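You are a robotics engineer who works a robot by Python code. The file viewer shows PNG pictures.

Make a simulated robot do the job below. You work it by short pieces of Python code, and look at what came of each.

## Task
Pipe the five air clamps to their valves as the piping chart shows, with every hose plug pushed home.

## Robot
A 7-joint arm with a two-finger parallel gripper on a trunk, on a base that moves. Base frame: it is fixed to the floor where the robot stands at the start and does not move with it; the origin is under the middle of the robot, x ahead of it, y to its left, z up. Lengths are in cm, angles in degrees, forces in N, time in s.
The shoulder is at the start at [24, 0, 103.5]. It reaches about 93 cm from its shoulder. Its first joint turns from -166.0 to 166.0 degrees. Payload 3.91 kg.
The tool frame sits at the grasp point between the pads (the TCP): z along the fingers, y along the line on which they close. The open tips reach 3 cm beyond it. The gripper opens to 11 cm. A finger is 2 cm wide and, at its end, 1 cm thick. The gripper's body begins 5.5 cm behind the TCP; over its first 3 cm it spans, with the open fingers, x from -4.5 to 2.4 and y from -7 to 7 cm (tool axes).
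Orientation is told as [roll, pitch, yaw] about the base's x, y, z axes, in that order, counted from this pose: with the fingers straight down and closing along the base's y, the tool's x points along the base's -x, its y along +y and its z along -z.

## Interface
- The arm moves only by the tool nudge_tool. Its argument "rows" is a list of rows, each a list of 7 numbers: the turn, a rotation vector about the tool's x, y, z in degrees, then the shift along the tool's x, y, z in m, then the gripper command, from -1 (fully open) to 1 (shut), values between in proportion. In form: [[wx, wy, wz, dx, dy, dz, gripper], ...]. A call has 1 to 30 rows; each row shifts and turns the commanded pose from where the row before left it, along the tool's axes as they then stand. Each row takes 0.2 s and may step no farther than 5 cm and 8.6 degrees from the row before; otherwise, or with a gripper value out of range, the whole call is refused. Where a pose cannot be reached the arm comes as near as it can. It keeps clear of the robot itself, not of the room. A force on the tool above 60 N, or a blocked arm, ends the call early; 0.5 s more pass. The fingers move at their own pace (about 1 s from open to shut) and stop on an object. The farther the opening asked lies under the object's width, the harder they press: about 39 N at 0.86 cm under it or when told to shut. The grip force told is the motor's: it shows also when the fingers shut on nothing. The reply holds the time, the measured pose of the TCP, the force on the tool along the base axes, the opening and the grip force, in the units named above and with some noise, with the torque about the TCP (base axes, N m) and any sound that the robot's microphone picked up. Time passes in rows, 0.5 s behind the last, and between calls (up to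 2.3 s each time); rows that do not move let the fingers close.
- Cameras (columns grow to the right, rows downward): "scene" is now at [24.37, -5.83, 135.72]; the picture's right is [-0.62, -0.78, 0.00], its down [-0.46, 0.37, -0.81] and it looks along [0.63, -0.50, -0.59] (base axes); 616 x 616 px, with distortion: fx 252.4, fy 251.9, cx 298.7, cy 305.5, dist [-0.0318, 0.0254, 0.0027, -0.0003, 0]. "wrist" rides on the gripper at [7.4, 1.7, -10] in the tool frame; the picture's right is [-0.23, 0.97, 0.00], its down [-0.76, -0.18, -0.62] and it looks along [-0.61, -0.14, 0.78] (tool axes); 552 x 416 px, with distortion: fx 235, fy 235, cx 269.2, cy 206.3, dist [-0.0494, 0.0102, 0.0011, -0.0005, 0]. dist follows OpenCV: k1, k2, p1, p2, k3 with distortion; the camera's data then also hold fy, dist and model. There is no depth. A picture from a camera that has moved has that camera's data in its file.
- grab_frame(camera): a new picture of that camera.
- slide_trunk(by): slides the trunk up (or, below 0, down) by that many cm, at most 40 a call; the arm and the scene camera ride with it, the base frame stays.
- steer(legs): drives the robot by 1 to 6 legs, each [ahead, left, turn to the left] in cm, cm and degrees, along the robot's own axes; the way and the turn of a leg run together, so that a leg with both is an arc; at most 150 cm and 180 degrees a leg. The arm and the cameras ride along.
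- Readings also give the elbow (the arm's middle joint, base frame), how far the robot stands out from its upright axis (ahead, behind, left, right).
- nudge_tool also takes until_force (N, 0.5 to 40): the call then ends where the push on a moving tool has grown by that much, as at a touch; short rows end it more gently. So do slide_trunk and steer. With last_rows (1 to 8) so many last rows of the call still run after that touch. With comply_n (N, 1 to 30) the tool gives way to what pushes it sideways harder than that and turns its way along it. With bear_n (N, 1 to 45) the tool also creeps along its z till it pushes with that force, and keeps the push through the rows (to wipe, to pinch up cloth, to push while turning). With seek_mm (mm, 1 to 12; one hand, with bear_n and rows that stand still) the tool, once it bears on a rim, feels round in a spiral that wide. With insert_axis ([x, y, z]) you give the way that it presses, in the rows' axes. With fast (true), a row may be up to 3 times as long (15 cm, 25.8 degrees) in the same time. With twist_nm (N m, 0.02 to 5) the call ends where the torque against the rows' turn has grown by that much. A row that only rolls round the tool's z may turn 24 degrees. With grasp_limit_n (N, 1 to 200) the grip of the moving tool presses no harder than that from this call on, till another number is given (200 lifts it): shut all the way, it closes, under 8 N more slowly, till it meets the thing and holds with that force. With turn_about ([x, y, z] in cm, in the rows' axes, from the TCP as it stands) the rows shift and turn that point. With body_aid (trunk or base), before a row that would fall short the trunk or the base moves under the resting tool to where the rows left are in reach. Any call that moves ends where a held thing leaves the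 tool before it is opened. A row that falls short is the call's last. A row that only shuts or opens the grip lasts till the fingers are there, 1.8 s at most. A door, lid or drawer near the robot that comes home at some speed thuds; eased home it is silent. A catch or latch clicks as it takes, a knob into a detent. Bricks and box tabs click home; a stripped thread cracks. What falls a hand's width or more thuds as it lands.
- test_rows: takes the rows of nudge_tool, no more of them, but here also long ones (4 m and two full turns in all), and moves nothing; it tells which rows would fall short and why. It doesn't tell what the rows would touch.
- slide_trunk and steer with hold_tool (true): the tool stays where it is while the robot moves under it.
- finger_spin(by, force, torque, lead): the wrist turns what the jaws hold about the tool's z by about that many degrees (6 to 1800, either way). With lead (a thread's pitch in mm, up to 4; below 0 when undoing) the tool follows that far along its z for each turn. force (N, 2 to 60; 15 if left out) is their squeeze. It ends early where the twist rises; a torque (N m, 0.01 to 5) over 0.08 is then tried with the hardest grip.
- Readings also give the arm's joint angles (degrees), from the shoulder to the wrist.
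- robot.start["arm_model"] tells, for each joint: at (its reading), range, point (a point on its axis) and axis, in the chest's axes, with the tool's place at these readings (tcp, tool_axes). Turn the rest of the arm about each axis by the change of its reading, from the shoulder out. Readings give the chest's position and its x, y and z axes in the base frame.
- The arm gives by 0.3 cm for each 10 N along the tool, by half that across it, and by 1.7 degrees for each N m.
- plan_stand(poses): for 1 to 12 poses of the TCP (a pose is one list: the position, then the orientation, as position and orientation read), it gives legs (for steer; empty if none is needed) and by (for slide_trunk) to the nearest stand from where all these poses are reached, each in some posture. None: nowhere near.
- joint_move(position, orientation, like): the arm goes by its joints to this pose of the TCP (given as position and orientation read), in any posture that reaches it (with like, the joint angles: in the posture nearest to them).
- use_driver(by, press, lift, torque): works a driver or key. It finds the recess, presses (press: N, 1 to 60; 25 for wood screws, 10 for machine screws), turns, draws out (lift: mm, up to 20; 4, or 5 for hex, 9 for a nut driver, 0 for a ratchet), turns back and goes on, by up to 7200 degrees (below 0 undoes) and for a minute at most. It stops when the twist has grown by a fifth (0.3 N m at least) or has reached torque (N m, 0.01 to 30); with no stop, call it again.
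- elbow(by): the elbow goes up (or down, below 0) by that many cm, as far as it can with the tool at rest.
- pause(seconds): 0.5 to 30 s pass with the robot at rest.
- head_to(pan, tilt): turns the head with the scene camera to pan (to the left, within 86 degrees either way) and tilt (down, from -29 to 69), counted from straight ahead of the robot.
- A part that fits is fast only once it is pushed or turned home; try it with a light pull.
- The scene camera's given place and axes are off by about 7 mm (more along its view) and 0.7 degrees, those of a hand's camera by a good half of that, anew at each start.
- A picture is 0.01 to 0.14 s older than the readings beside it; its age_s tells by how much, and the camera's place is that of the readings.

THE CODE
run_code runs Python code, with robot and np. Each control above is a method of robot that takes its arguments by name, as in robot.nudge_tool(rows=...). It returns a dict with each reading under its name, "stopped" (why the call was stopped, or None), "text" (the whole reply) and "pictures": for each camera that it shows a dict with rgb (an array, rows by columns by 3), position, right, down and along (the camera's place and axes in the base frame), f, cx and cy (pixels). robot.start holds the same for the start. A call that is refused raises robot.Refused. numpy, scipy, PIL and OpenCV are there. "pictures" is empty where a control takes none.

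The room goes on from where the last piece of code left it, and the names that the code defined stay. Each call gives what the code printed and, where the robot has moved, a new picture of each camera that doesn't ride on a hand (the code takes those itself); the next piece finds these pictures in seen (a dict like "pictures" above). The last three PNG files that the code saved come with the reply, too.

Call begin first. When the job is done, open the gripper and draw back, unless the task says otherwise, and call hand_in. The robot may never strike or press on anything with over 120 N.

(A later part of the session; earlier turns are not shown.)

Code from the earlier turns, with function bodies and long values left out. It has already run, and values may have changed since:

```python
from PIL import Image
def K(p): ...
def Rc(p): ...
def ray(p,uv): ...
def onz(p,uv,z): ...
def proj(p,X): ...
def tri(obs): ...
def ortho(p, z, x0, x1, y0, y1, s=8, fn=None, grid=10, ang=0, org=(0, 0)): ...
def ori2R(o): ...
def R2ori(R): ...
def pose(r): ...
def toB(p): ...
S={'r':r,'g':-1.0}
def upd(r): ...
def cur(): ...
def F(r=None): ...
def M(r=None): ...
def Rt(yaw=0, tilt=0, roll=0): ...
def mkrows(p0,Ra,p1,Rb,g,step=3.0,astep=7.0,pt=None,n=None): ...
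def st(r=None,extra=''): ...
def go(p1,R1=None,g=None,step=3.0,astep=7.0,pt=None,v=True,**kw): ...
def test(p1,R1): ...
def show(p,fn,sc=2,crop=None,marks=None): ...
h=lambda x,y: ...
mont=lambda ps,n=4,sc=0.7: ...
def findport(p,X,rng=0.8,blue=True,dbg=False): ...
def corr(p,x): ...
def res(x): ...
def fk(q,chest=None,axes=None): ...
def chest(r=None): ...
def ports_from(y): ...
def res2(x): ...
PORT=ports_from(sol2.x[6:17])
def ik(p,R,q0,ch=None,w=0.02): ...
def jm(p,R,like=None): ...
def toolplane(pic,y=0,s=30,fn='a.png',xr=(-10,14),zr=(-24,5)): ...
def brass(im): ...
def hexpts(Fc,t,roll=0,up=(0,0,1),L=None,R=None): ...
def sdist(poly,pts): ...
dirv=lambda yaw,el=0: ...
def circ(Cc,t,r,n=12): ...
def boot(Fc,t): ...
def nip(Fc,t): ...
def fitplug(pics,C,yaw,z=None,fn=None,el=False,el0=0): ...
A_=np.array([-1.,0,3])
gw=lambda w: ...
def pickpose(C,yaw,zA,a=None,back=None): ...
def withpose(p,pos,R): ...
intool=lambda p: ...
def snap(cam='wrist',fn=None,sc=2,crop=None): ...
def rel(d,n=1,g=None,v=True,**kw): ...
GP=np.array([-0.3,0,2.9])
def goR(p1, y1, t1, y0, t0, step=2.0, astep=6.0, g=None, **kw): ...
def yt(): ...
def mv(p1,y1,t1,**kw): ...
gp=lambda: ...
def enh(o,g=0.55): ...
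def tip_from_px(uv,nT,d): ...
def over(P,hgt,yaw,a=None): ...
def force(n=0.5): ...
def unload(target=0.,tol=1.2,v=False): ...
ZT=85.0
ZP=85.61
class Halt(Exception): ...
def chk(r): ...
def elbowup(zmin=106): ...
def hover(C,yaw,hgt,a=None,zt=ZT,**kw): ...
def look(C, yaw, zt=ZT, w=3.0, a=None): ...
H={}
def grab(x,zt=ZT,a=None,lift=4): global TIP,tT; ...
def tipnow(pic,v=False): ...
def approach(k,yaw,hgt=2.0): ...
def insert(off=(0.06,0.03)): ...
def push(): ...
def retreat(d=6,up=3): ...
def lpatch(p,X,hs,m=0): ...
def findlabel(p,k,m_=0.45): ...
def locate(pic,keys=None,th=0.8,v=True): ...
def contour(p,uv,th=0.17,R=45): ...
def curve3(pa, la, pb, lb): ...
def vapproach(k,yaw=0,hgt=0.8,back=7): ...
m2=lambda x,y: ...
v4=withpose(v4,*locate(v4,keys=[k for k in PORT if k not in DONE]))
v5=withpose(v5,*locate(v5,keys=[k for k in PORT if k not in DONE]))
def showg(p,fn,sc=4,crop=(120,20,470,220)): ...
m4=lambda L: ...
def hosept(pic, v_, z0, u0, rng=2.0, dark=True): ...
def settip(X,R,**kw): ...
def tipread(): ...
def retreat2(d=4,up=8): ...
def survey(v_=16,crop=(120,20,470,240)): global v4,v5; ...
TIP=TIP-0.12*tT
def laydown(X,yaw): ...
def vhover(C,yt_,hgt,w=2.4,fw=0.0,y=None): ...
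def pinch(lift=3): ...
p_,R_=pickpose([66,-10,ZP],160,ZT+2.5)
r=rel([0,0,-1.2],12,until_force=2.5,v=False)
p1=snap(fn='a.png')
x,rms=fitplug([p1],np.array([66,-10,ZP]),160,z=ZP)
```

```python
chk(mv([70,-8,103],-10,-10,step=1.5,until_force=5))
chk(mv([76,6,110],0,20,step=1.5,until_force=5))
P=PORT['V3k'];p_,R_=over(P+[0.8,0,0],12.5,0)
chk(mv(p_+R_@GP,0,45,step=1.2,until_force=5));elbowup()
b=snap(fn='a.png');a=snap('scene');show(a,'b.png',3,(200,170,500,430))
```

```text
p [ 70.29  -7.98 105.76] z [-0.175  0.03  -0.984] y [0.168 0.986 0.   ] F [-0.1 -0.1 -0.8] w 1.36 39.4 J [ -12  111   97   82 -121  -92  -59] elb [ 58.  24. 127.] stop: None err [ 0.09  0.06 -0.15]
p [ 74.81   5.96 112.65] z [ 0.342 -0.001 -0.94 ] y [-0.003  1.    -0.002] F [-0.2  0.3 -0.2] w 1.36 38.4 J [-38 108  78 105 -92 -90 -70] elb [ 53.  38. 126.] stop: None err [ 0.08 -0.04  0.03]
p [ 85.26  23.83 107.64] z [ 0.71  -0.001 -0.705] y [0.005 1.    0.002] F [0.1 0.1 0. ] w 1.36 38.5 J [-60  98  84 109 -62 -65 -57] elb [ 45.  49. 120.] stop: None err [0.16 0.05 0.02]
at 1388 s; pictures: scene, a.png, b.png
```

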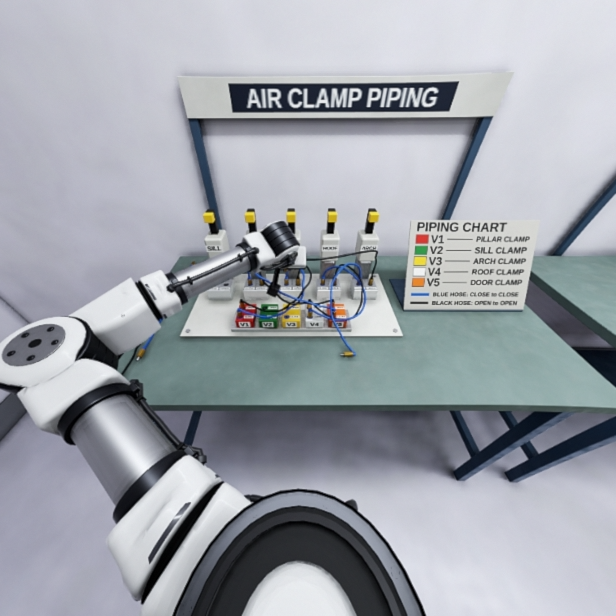

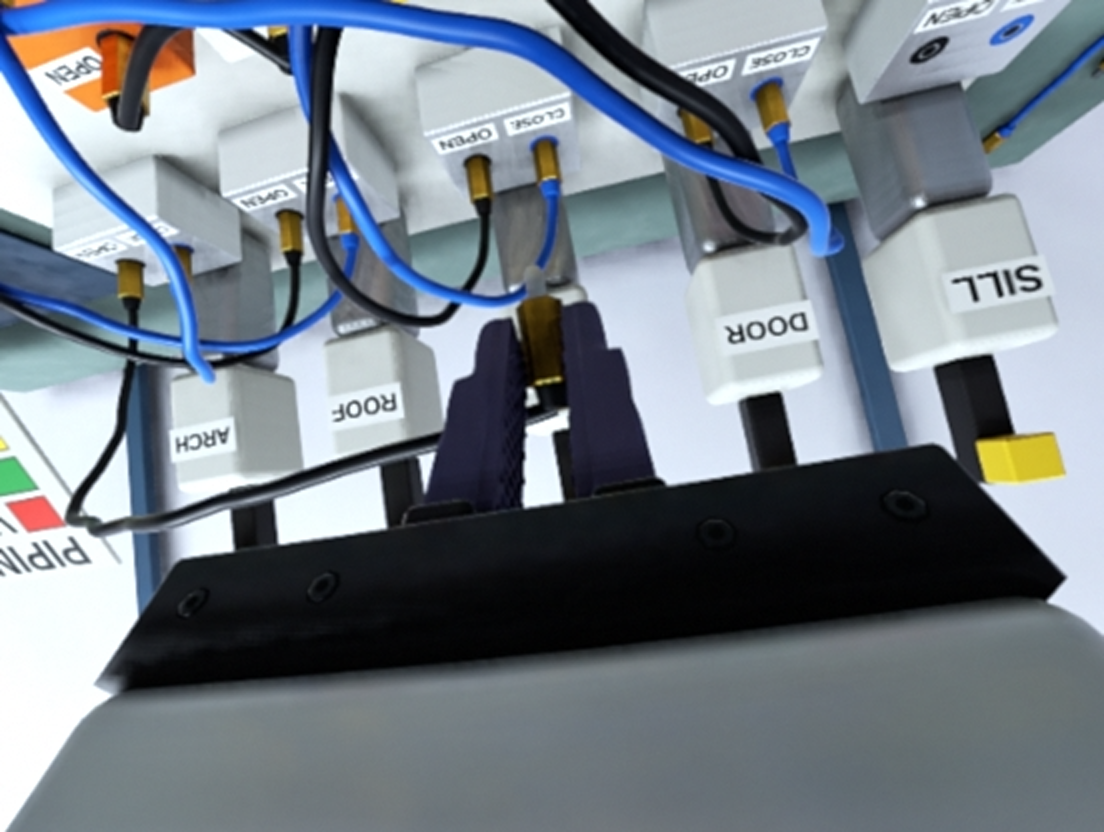

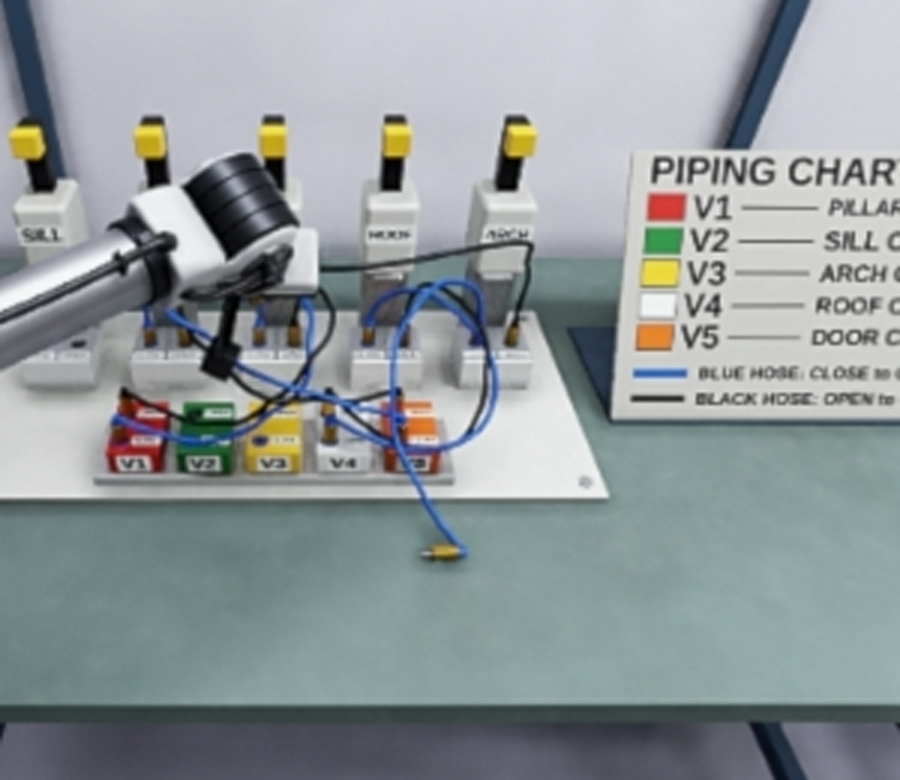

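```python
def hoverchk(k,yaw=0):
    b=snap();e=tipnow(b,True)-PORT[k];print('tip',e,'F',F());H.update(k=k,yaw=yaw,hov=b,e=e)
    Image.fromarray(np.hstack([enh(show(q,None,6,(225,95,325,235),proj(intool(q),TIP)),.7) for q in(H['g2'],b)])).save('b.png');show(b,'a.png');return b
p_,R_=over(P+[0.8,0,0],6,0);chk(go(p_,R_,step=0.7,until_force=5));b0=snap()
p_,R_=over(P+[0.3,0,0],2,0);chk(go(p_,R_,step=0.5,until_force=5));hoverchk('V3k');show(b0,'c.png')
```

```text
p [ 85.06  23.73 101.21] z [ 0.708 -0.    -0.706] y [0. 1. 0.] F [-0.1 -0.4  1.3] w 1.36 39.3 J [-60  93  90 111 -55 -63 -61] elb [ 45.  50. 116.] stop: None err [-0.03 -0.05  0.09] 0.11
p [84.37 23.77 97.05] z [ 0.708  0.005 -0.706] y [-0.006  1.     0.001] F [-0.3  0.1 -0.1] w 1.36 38.8 J [-60  89  94 112 -49 -62 -63] elb [ 45.  50. 113.] stop: None err [-0.22 -0.01 -0.07] 0.39
locate C1k:0.84 V3b:0.87 V3k:0.87 LV3b:0.90 LV4b:0.85 d [0.21 0.08 0.09] [-0.06  0.01 -0.14] maxres 0.2
tip [0.294 0.075 2.021] F [-0.329  0.147 -0.1  ]
at 1394 s; pictures: scene, b.png, a.png, c.png
```

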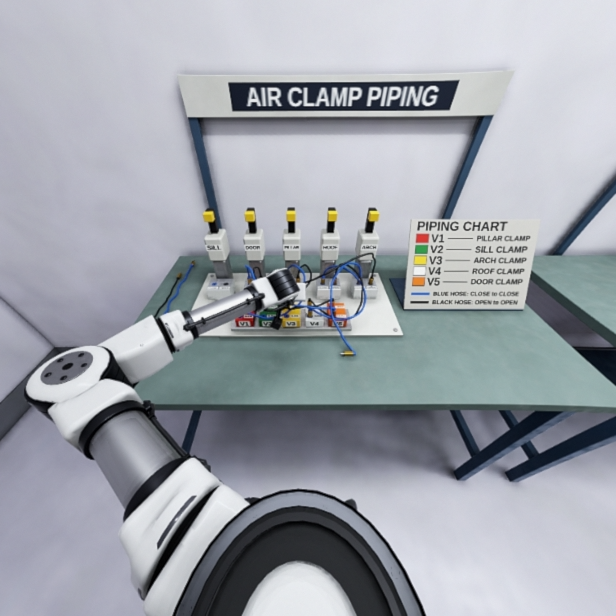

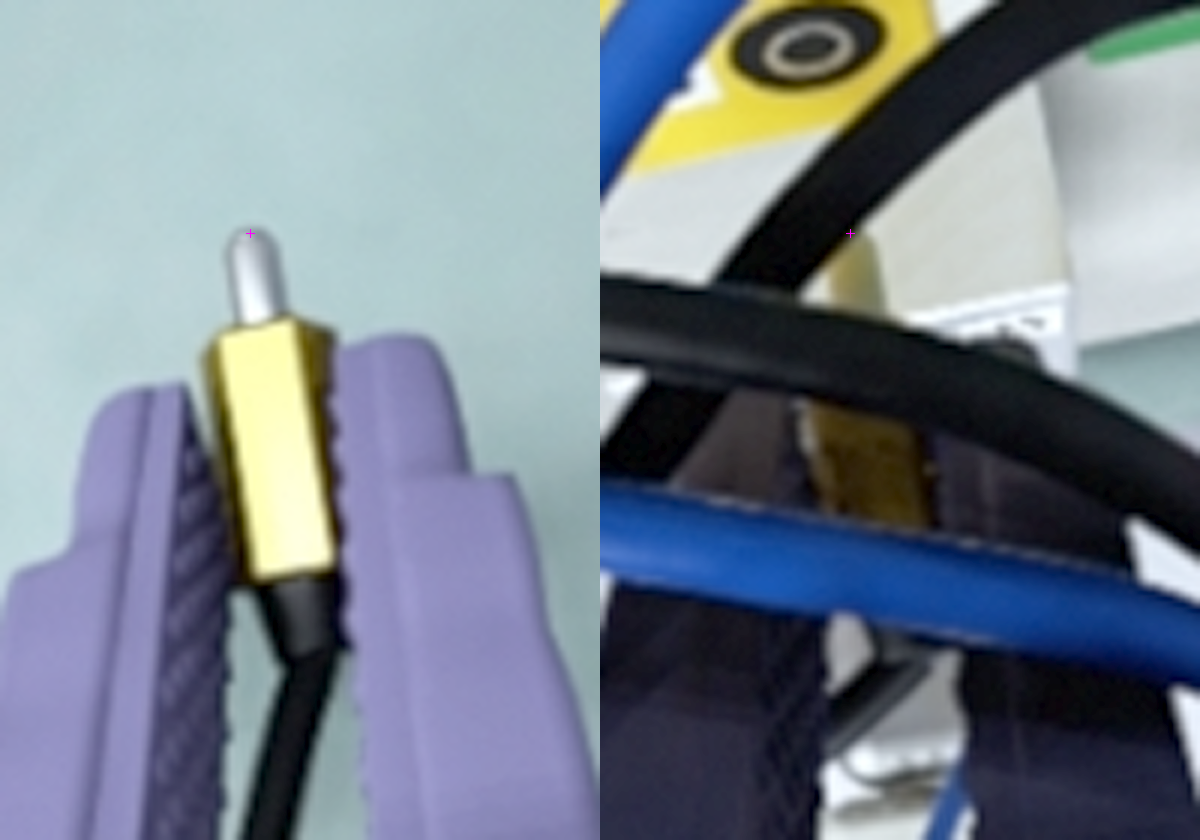

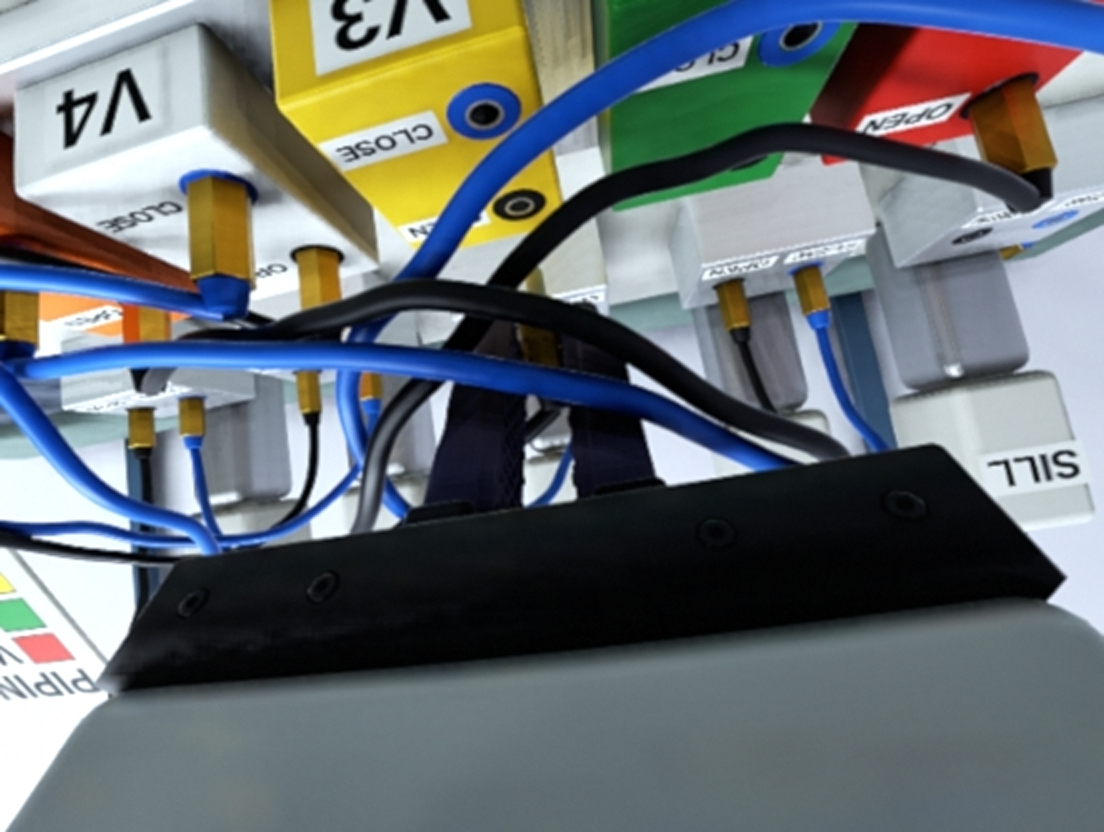

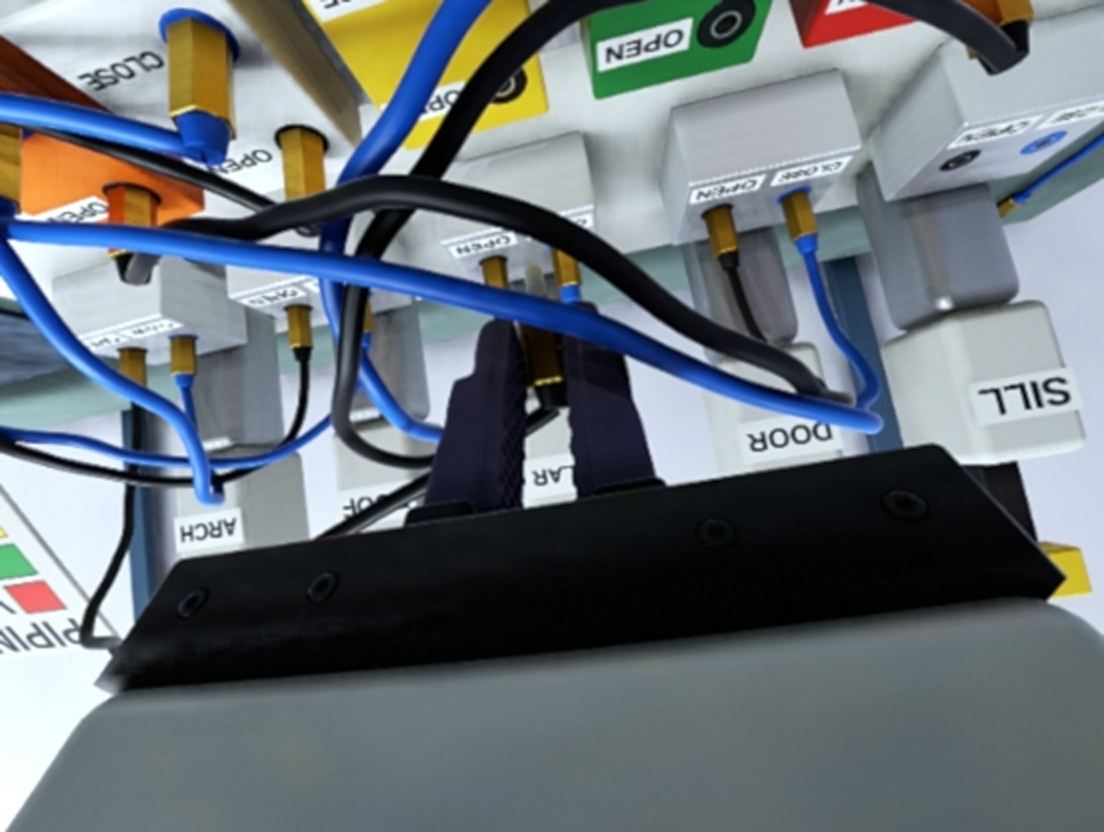

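```python
def mouth(off=(0.07,0.03),hh=0.5):
    k,yaw=H['k'],H['yaw'];P=PORT[k];e=H['e']-off[0]*dirv(yaw)-off[1]*dirv(yaw+90)
    chk(rel([-e[0],-e[1],hh-e[2]],3,v=False,until_force=5))
    for i in range(2):
        b=snap(fn='a.png');e=tipnow(b,True)-P;print(e,tipread()-P,F())
    H['e']=e;show(b,'b.png',6,(215,85,335,215),marks=np.vstack([proj(intool(b),TIP),proj(b,P)]))
mouth()
```

```text
locate V3b:0.89 V3k:0.82 LV1k:0.83 LV3b:0.91 LV4b:0.80 d [ 0.03 -0.03 -0.05] [-0.02 -0.02  0.01] maxres 0.5
[ 0.104 -0.009  0.468] [0.075 0.027 0.521] [ 0.552 -0.125 -0.5  ]
locate V3b:0.89 V3k:0.82 LV1k:0.83 LV3b:0.91 LV4b:0.80 d [ 0.03 -0.03 -0.05] [-0.02 -0.02  0.01] maxres 0.5
[ 0.104 -0.009  0.468] [0.075 0.027 0.521] [ 0.552 -0.125 -0.5  ]
at 1395 s; pictures: scene, a.png, b.png
```

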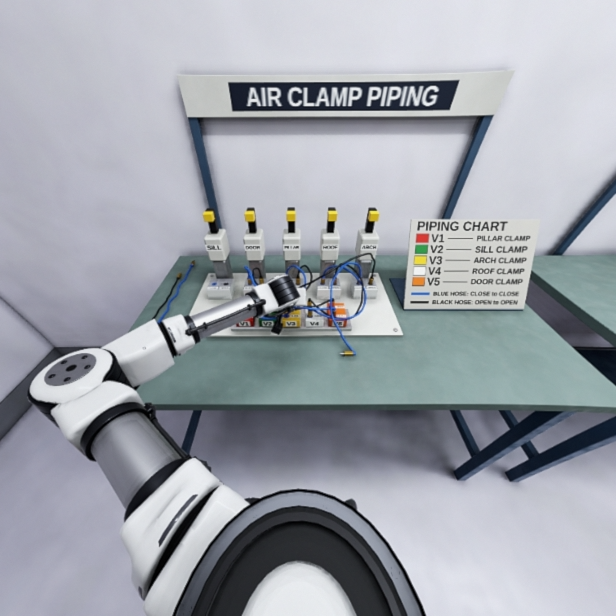

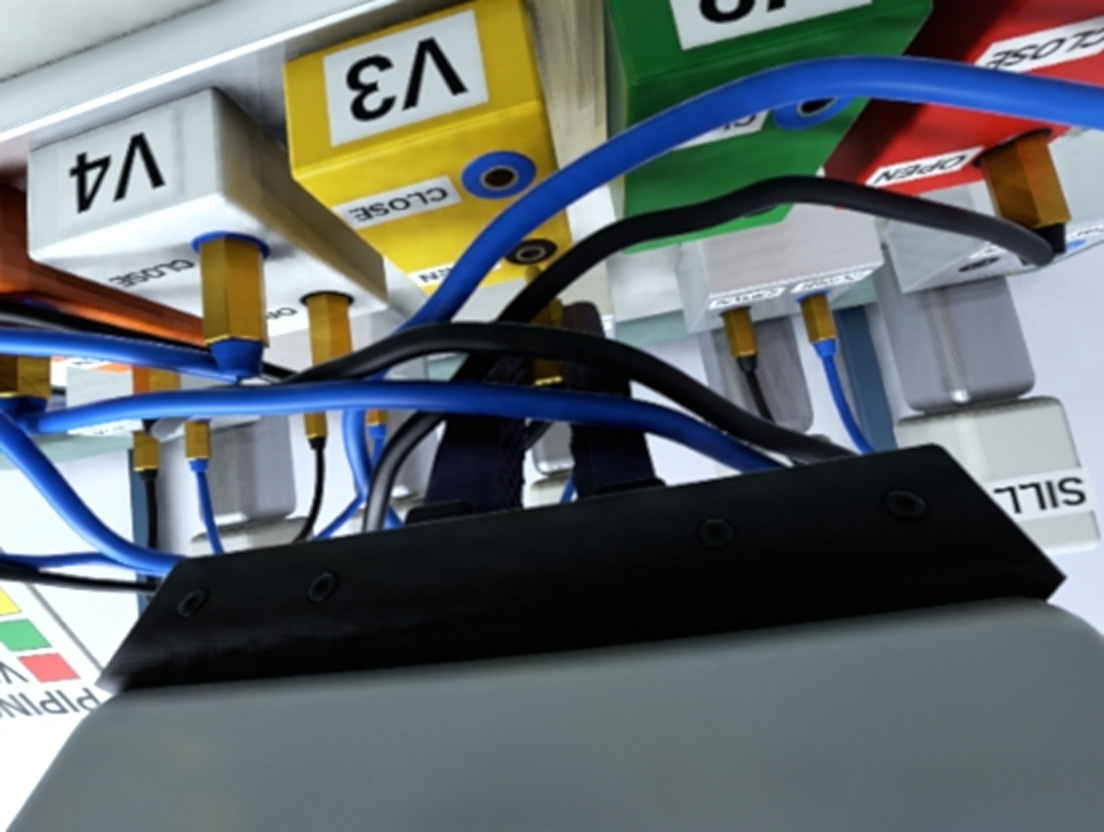

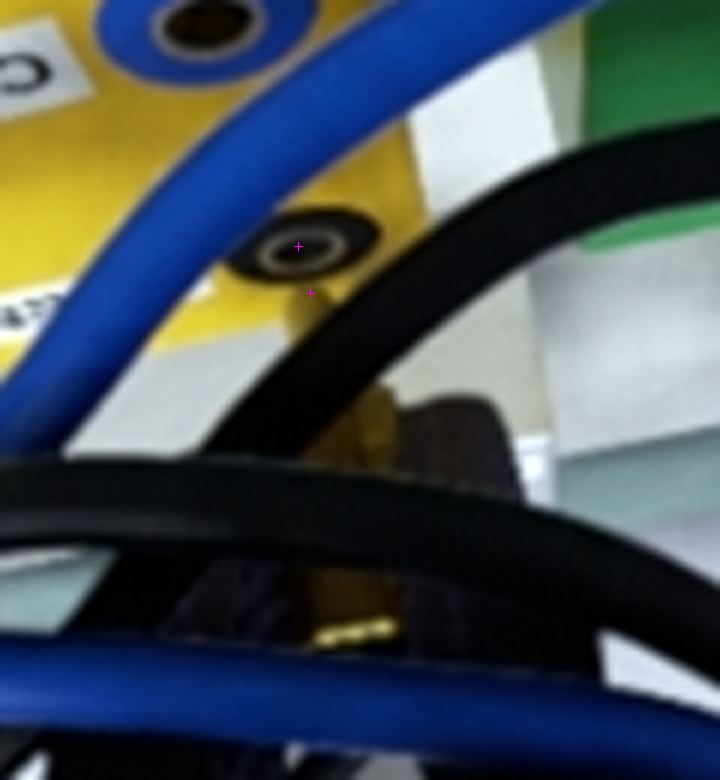

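```python
insert(off=(0.07,0.03));retreat2()
```

```text
at mouth [ 0.038 -0.027  0.466]
first touch [ 0.099  0.044 -0.489] [0.157 0.69  0.6  ]
  push [ 2.3 -0.1  6.8] -0.74
  push [-0.4  0.7 13.3] -0.94
HEARD snap
  push [ 1.8 -0.4 13. ] -1.25
  push [ 1.8  0.4 18.7] -1.25
pushed [ 0.105  0.034 -1.272]
pull [ 1.304 -0.006 -3.6  ] [ 0.121  0.039 -1.296]
p [ 78.53  23.7  104.97] z [ 0.703  0.001 -0.711] y [-0.002  1.    -0.001] F [-0.2  0.3 -1.3] w 2.85 0.2 J [-67  96  84 123 -59 -68 -64] elb [ 41.  52. 119.] stop: None
at 1420 s; pictures: scene, b.png, a.png
```

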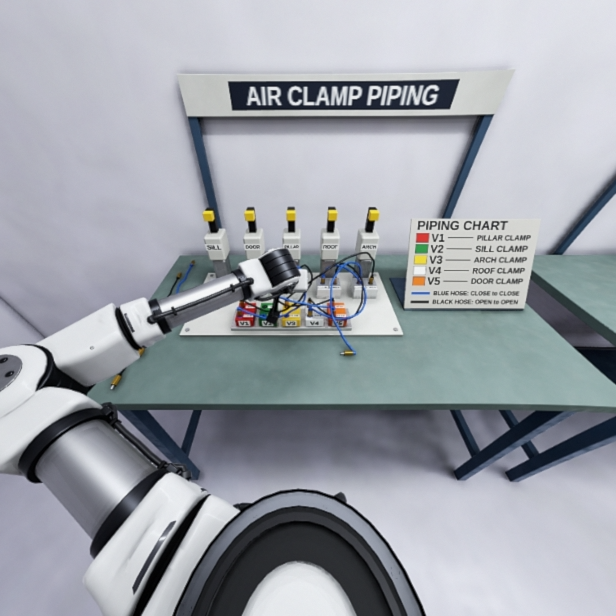

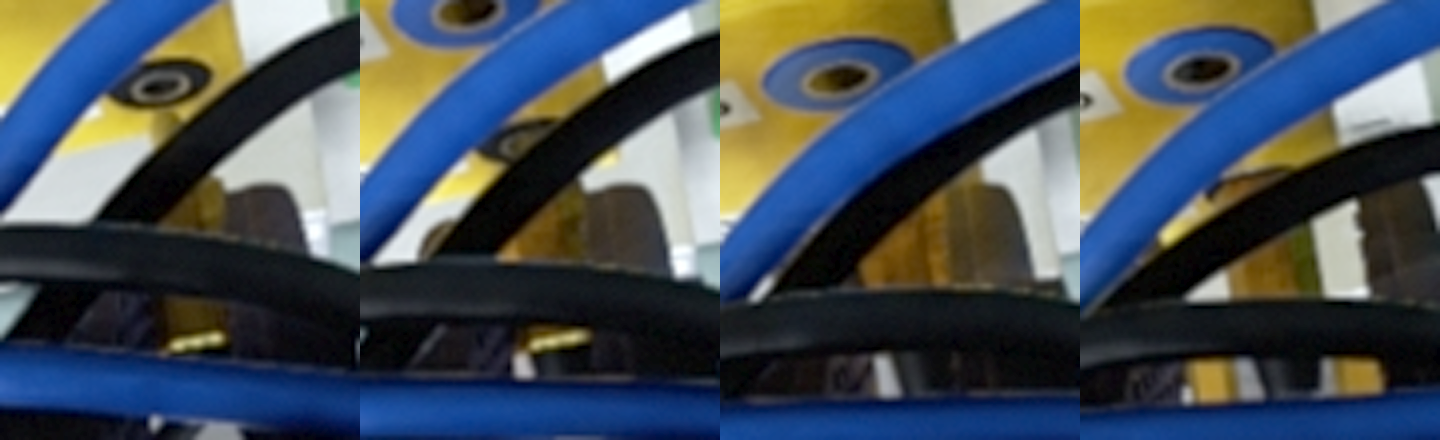

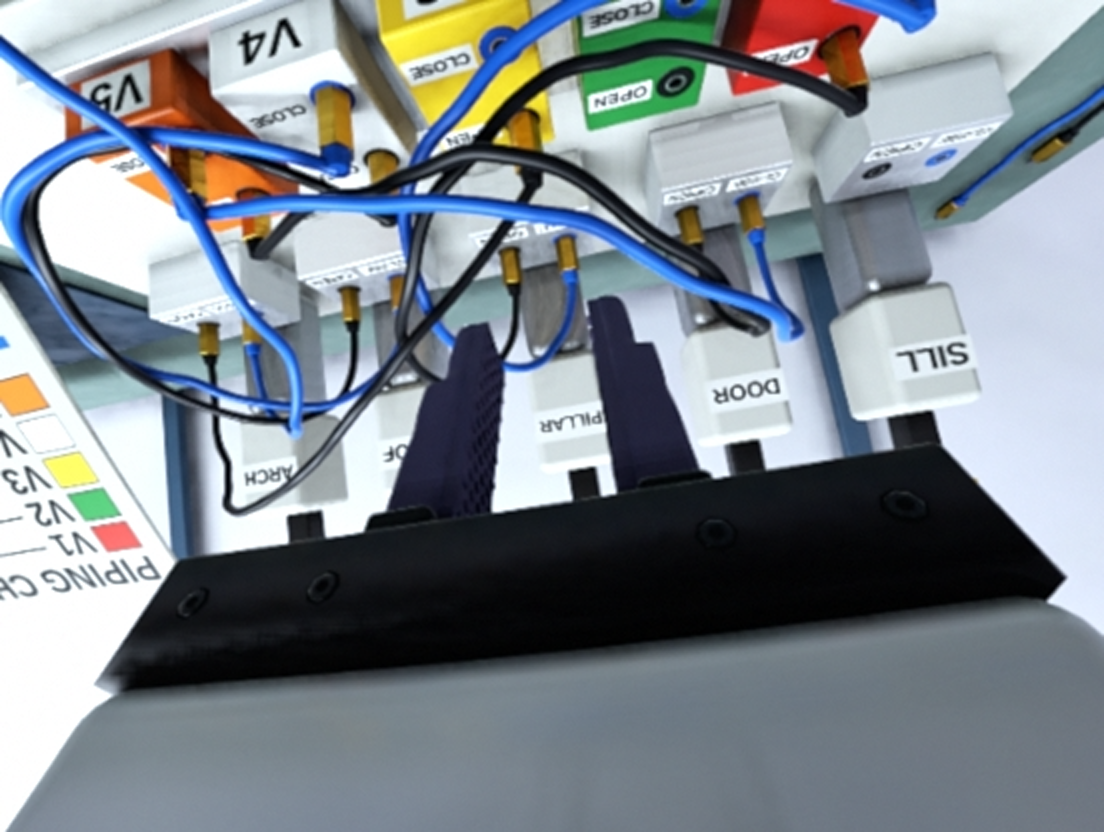

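```python
chk(mv([76,24,110],0,20,until_force=5));survey(26)
```

```text
p [ 74.54  24.09 112.77] z [ 0.349 -0.003 -0.937] y [-0.001  1.    -0.003] F [-0.5  0.3  0.8] w 2.85 0.0 J [-63 106  74 110 -95 -86 -50] elb [ 43.  49. 125.] stop: None err [-0.19  0.09  0.15]
p [ 75.74  26.08 114.85] z [-0.005 -0.002 -1.   ] y [ 0.003  1.    -0.002] F [-0.  -0.4  0.2] w 11.0 0.0 J [ -53  108   76   88 -109 -104  -39] elb [ 47.  45. 125.] stop: None err [ 0.04  0.08 -0.05]
p [ 83.84  26.   113.89] z [ 0.     0.007 -1.   ] y [-0.     1.     0.007] F [ 0.2  0.  -0.1] w 11.0 0.1 J [ -41  108   81   67 -104 -105  -29] elb [ 52.  40. 124.] stop: None err [ 0.14  0.   -0.01]
p [ 71.86  25.93 112.76] z [ 0.261 -0.003 -0.965] y [-0.006  1.    -0.005] F [-0.2  0.3 -0.2] w 11.0 0.0 J [ -66  106   70  109 -101  -92  -48] elb [ 41.  50. 124.] stop: None err [-0.1  -0.07  0.04]
p [ 69.93  25.97 102.93] z [ 0.644  0.006 -0.765] y [-0.003  1.     0.005] F [-0.4  0.2 -1. ] w 11.0 0.1 J [-78  96  80 135 -66 -72 -63] elb [ 35.  54. 116.] stop: None err [ 0.02 -0.03 -0.1 ]
at 1431 s; pictures: scene, a.png, b.png
```

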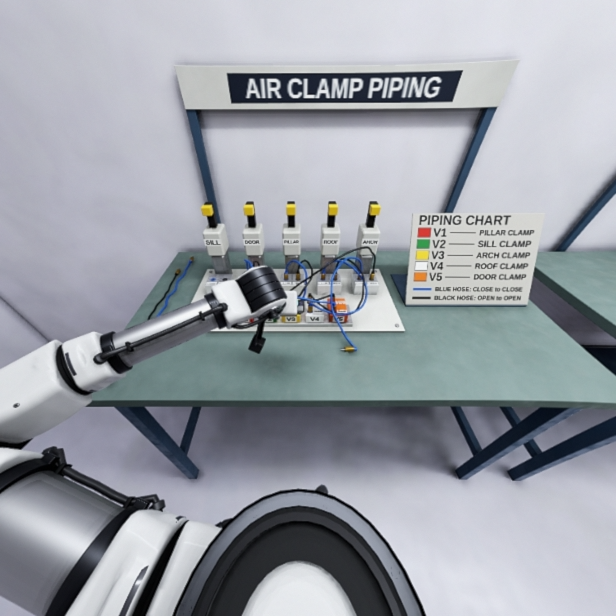

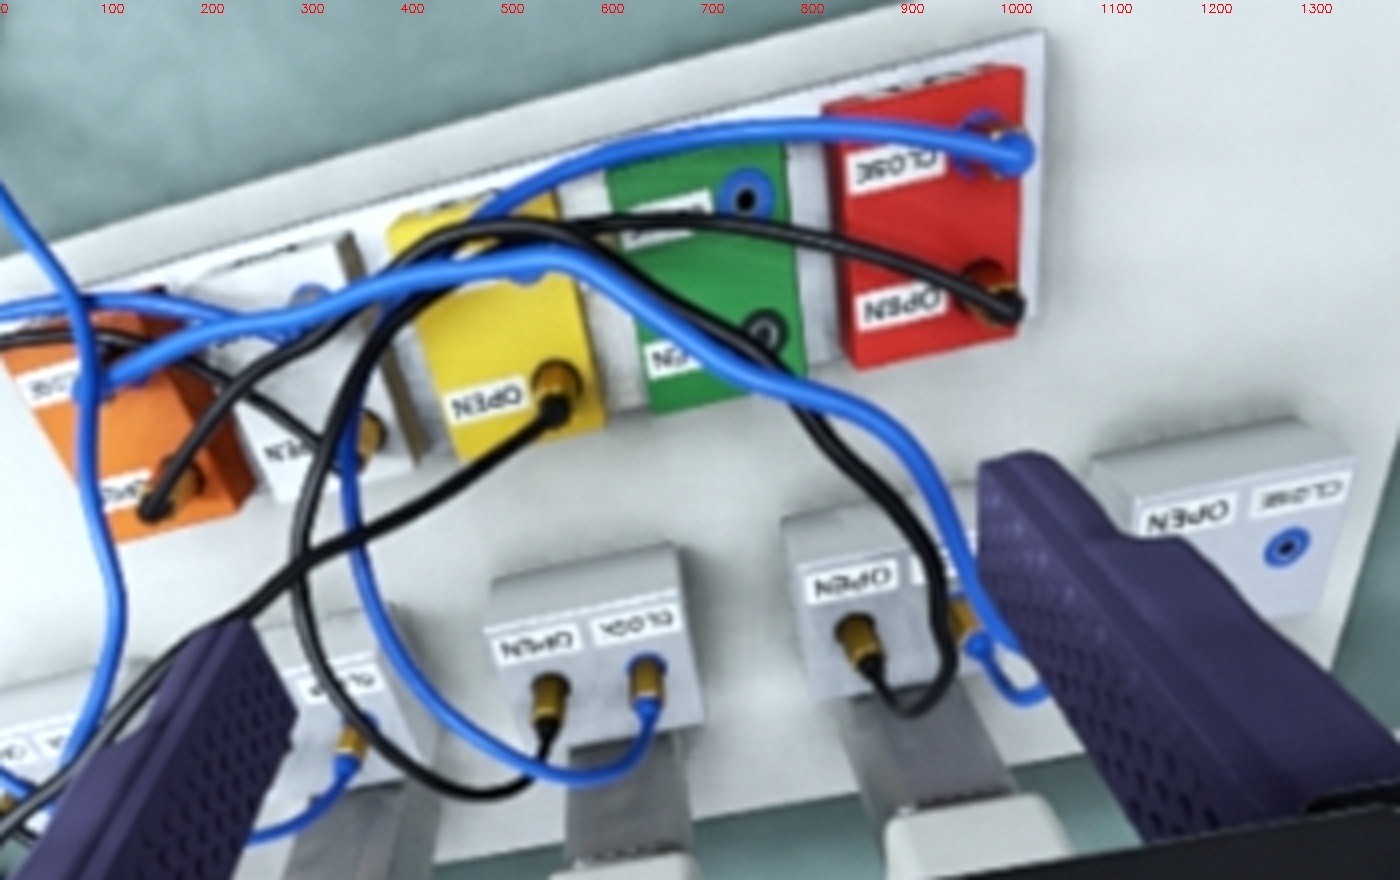

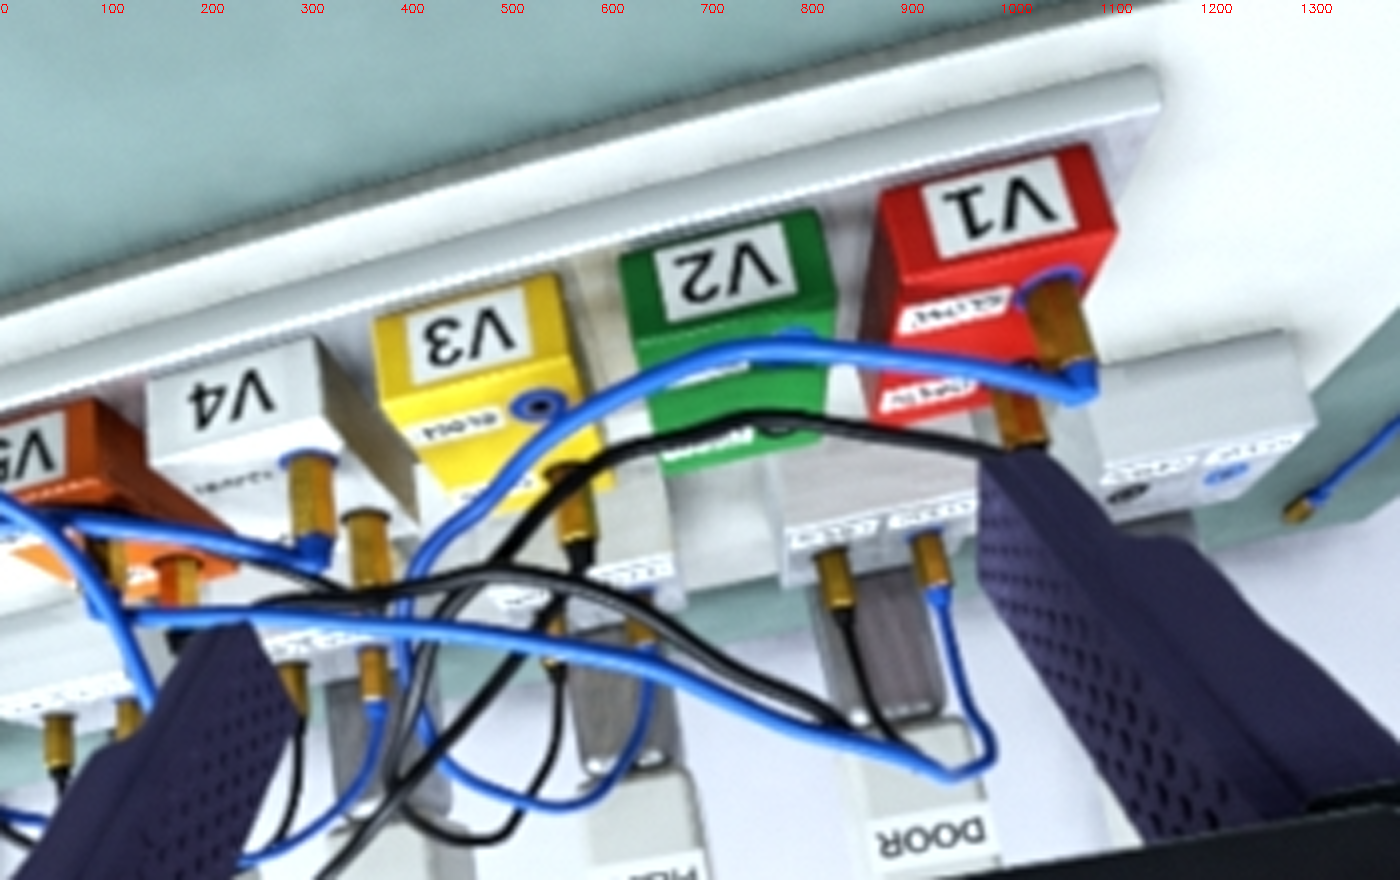

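```python
print('V1b');curve3(v4,m4([(900,135),(780,128),(650,145),(560,172),(490,208)]),v5,m4([(1070,388),(950,368),(800,348),(720,356),(620,390),(540,440),(480,505),(425,550),(405,600)]))
print('V1k');curve3(v4,m4([(900,262),(760,228),(650,222),(570,230),(420,305),(370,360)]),v5,m4([(1030,452),(900,436),(780,416),(700,430),(610,455),(550,500),(500,560),(440,625),(410,700)]))
print('V5k');curve3(v4,m4([(740,338),(640,280),(540,230),(450,235),(390,275),(280,350)]),v5,m4([(860,728),(740,675),(640,615),(560,578),(490,572),(400,595),(260,603)]))
print('V5b');curve3(v4,m4([(840,405),(740,370),(640,303),(550,258),(430,272),(300,312)]),v5,m4([(940,772),(800,730),(660,668),(540,645),(400,627),(260,615),(130,615)]))
```

```text
V1b
(690.0, 107.5) [81.3 35.3 93.2] 0.7
(630.0, 104.0) [80.5 32.1 92.4] 0.2
(565.0, 112.5) [80.1 28.4 92. ] 0.2
(520.0, 126.0) [80.2 25.7 92.5] 0.3
(485.0, 144.0) [80.5 23.5 93.2] 0.2
V1k
(690.0, 171.0) [84.6 35.1 93.4] 0.5
(620.0, 154.0) [82.9 31.1 92.7] 0.5
(565.0, 151.0) [82.  28.  92.8] 0.6
(525.0, 155.0) [81.6 25.6 93.2] 0.6
(450.0, 192.5) [82.  21.3 95.9] 0.5
(425.0, 220.0) [82.9 19.7 97. ] 0.0
V5k
(610.0, 209.0) [ 83.6  29.5 100.5] 0.0
(560.0, 180.0) [82.1 27.4 99.3] 0.4
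(510.0, 155.0) [80.7 25.2 97.7] 0.0
(465.0, 157.5) [80.5 22.7 96.4] 0.2
(435.0, 177.5) [81.1 20.7 96. ] 0.2
(380.0, 215.0) [82.4 16.6 95.1] 0.5
V5b
(660.0, 242.5) [ 85.2  31.4 102. ] 0.3
(610.0, 225.0) [ 84.2  29.3 101.1] 0.0
(560.0, 191.5) [ 82.4  27.3 100.1] 0.0
(515.0, 169.0) [81.1 25.4 99.2] 0.4
(455.0, 176.0) [80.9 22.2 98. ] 0.5
(390.0, 196.0) [81.3 18.1 96.5] 0.0
at 1431 s; pictures: none, as the robot has not moved
```

```python
chk(mv([68,18,106],-30,15,g=gw(2.2),until_force=6));chk(mv([68,7,102],-90,0,until_force=6))
p1=snap();x,rms=fitplug([p1],np.array([71.7,5.9,ZP]),90,z=ZP);print(x,rms)
vhover(x[:3],x[3],5,w=2.2,fw=1.2);p1=snap(fn='a.png');x,rms=fitplug([p1],x[:3],x[3],z=ZP,fn='b.png');print(x,rms)
```

```text
p [ 67.04  18.56 108.78] z [ 0.223 -0.135 -0.965] y [ 0.501  0.865 -0.005] F [ 0.3 -0.6  0.2] w 2.14 0.0 J [ -65  103   71  121 -104  -85  -29] elb [ 42.  50. 122.] stop: None err [-0.06  0.04  0.06]
p [ 67.82   7.25 104.86] z [ 0.    0.01 -1.  ] y [ 1. -0.  0.] F [ 0.1 -0.  -0.3] w 2.14 0.0 J [ -39  102   79  109 -105  -96   19] elb [ 53.  40. 121.] stop: None err [-0.18 -0.05 -0.04]
[71.449  5.484 85.61  90.794 -0.751  0.14   0.   ] 0.48
p [71.58  6.76 93.09] z [-0.002 -0.009 -1.   ] y [ 1.     0.012 -0.002] F [ 0.4  0.1 -0.8] w 2.14 0.0 J [-37  93  91 105 -93 -88  21] elb [ 55.  39. 114.] stop: None err [0.22 0.08 0.09]
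[71.639  5.4   85.61  91.881  1.236  1.025 -0.   ] 0.58
at 1446 s; pictures: scene, a.png, b.png
```

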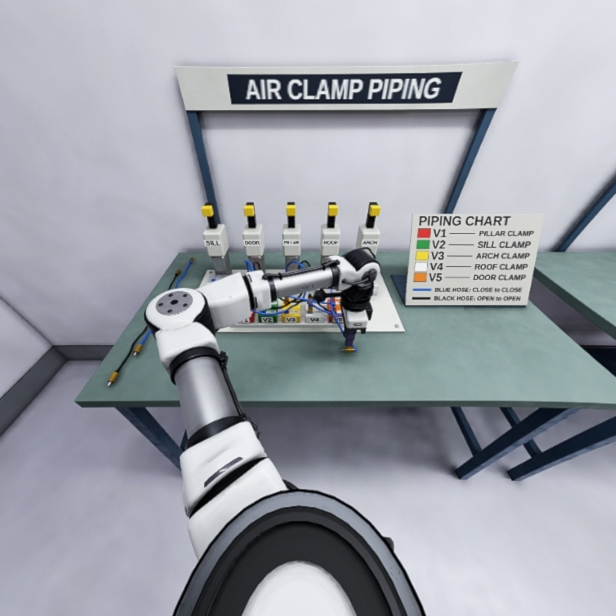

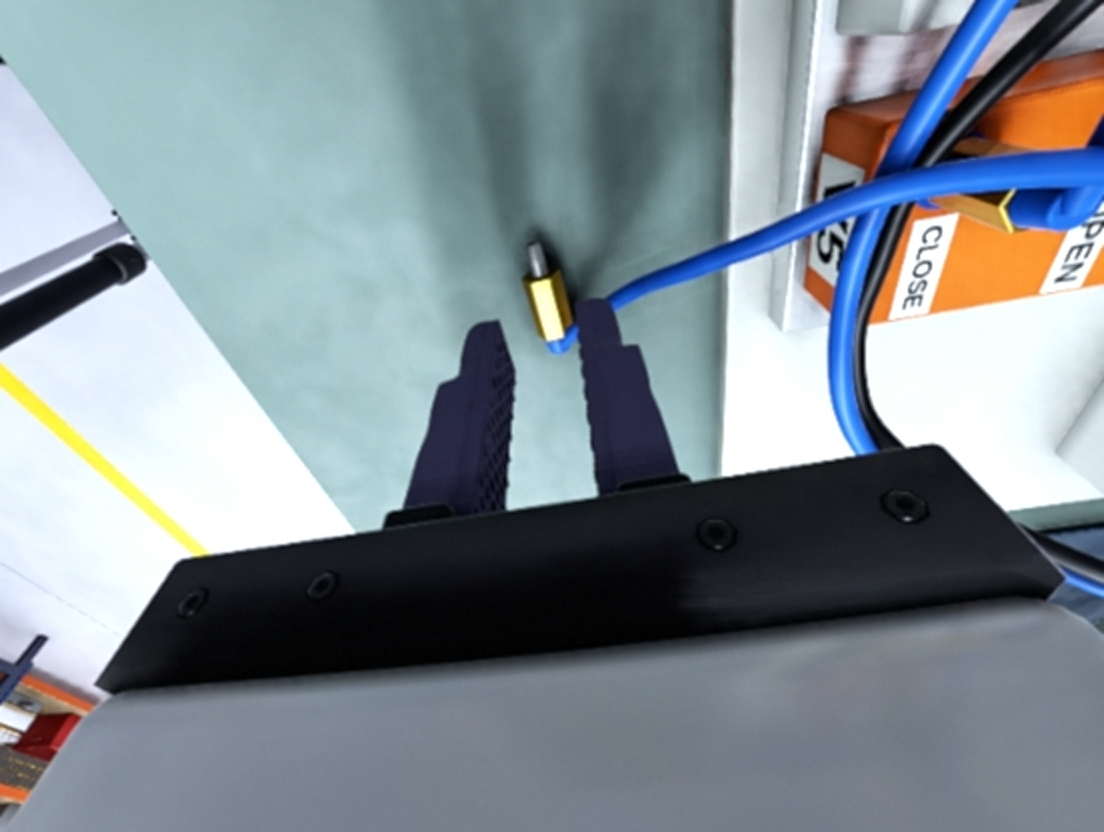

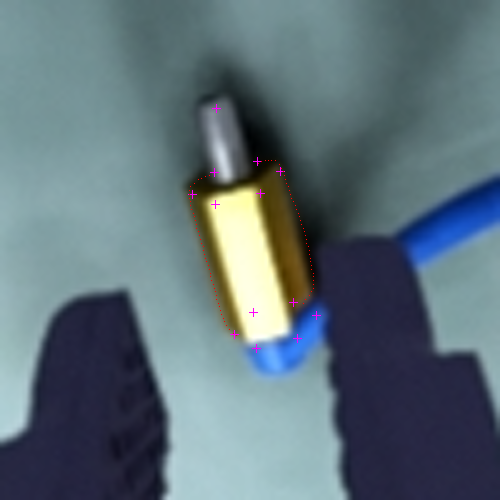

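```python
vhover(x[:3],x[3],2.0,w=2.2,fw=1.2);p1=snap();x,rms=fitplug([p1],x[:3],x[3],z=ZP);print(x,rms)
vhover(x[:3],x[3],1.6,w=2.2,fw=1.1);chk(rel([0,0,85.75-(cur()[0][2]-3)],6,until_force=3,v=False))
piv=x[:3]-2.2*dirv(x[3]);z=cur()[0][2]-2.9;y0=S['yaw']
for d in (12,28,45):
    X=piv+3.0*dirv(x[3]+d);X[2]=z
    chk(mv(X+Rt(y0+d,0)@np.array([-0.3,0,0]),y0+d,0,step=0.3,astep=4,until_force=4))
p1=snap(fn='a.png');x,rms=fitplug([p1],piv+2.2*dirv(x[3]+40),x[3]+35,z=ZP,fn='b.png');print(x,rms)
```

```text
p [71.52  6.44 89.81] z [-0.002 -0.004 -1.   ] y [ 1.     0.026 -0.002] F [-0.7  0.  -0.4] w 2.14 0.0 J [-36  90  94 105 -89 -86  20] elb [ 55.  39. 113.] stop: None err [-0.01 -0.16 -0.19]
[71.463  4.859 85.61  82.614  0.009  1.131  0.   ] 1.01
p [71.53  6.05 89.68] z [-0.003  0.004 -1.   ] y [ 0.993 -0.12  -0.003] F [-0.5  0.8 -0.3] w 2.14 0.0 J [-35  89  94 104 -88 -86  28] elb [ 55.  38. 113.] stop: None err [0.   0.09 0.08]
p [70.81  5.61 88.63] z [ 0.    -0.003 -1.   ] y [ 0.997  0.075 -0.   ] F [ 0.4 -0.7  0.5] w 2.14 0.0 J [-35  88  95 105 -87 -85  16] elb [ 55.  38. 112.] stop: None err [-0.12 -0.06 -0.24]
p [70.22  5.46 89.02] z [ 0.006  0.004 -1.   ] y [0.935 0.353 0.007] F [ 0.2 -0.5 -0.5] w 2.14 0.1 J [-36  90  94 107 -88 -86  -2] elb [ 55.  39. 112.] stop: None err [ 0.1  -0.03  0.15]
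p [69.4   5.06 88.9 ] z [-0.006  0.002 -1.   ] y [ 0.791  0.612 -0.003] F [ 0.3 -0.1  1.5] w 2.19 0.5 J [-36  89  94 108 -88 -87 -20] elb [ 55.  38. 112.] stop: None err [0.05 0.01 0.03]
[ 69.744   4.195  85.61  100.066  43.462   1.135   0.   ] 0.77
at 1454 s; pictures: scene, a.png, b.png
```

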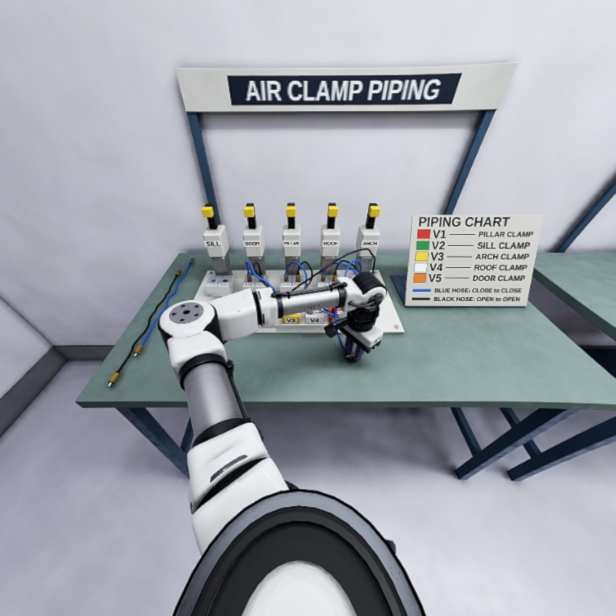

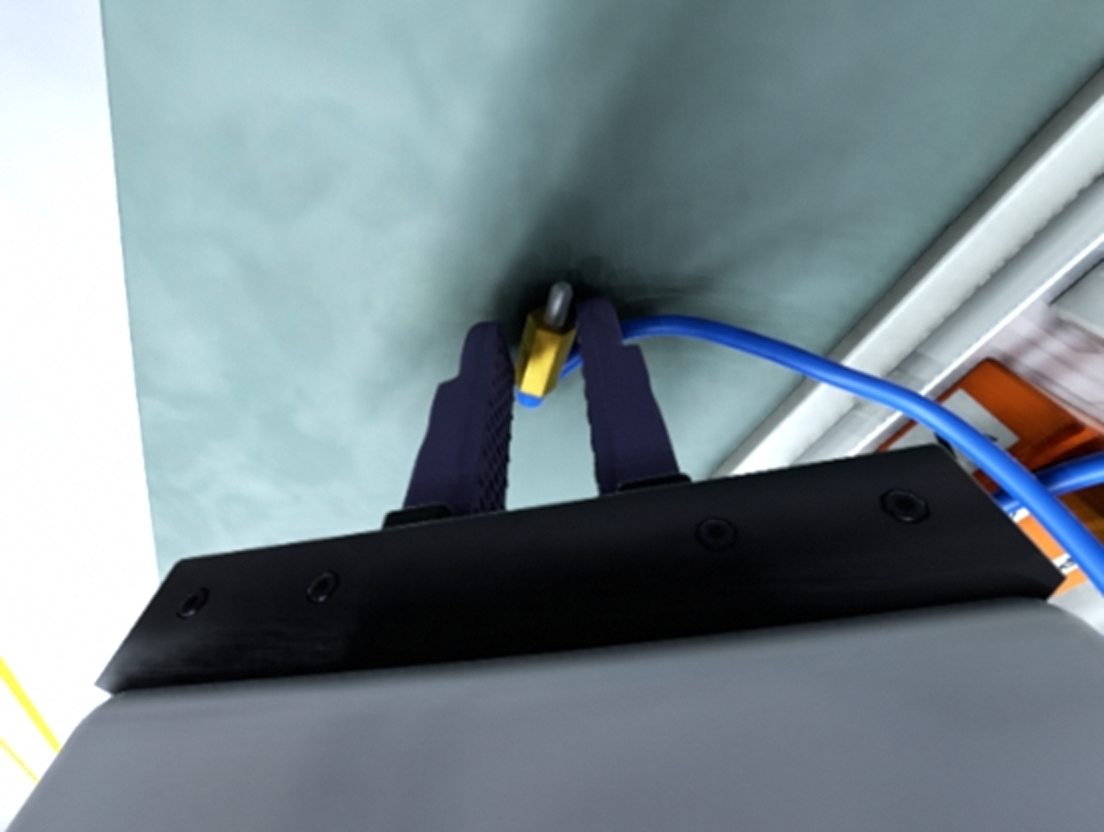

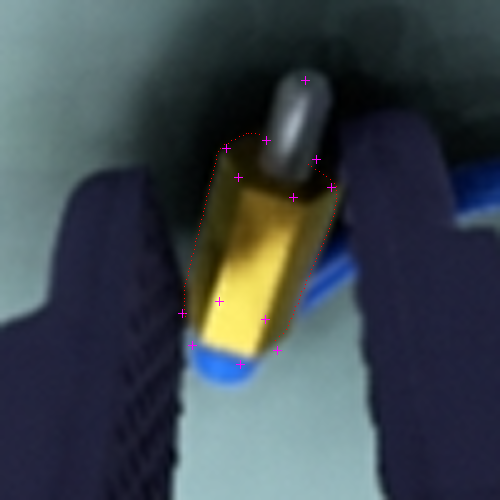

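```python
chk(rel([0,0,7],7,until_force=4));p1=snap(fn='a.png');x,rms=fitplug([p1],x[:3],x[3],z=ZP);print(x,rms)
o=ortho(p1,85.6,60,82,-6,16,30,'b.png',grid=5)
```

```text
p [69.25  5.14 95.83] z [-0.006  0.002 -1.   ] y [ 0.792  0.61  -0.003] F [0.1 0.1 0.4] w 2.14 0.1 J [-36  95  87 108 -96 -92 -20] elb [ 55.  38. 115.] stop: None 
[69.038  5.66  85.61  81.649 -1.772  0.148  0.   ] 0.32
at 1457 s; pictures: scene, a.png, b.png
```

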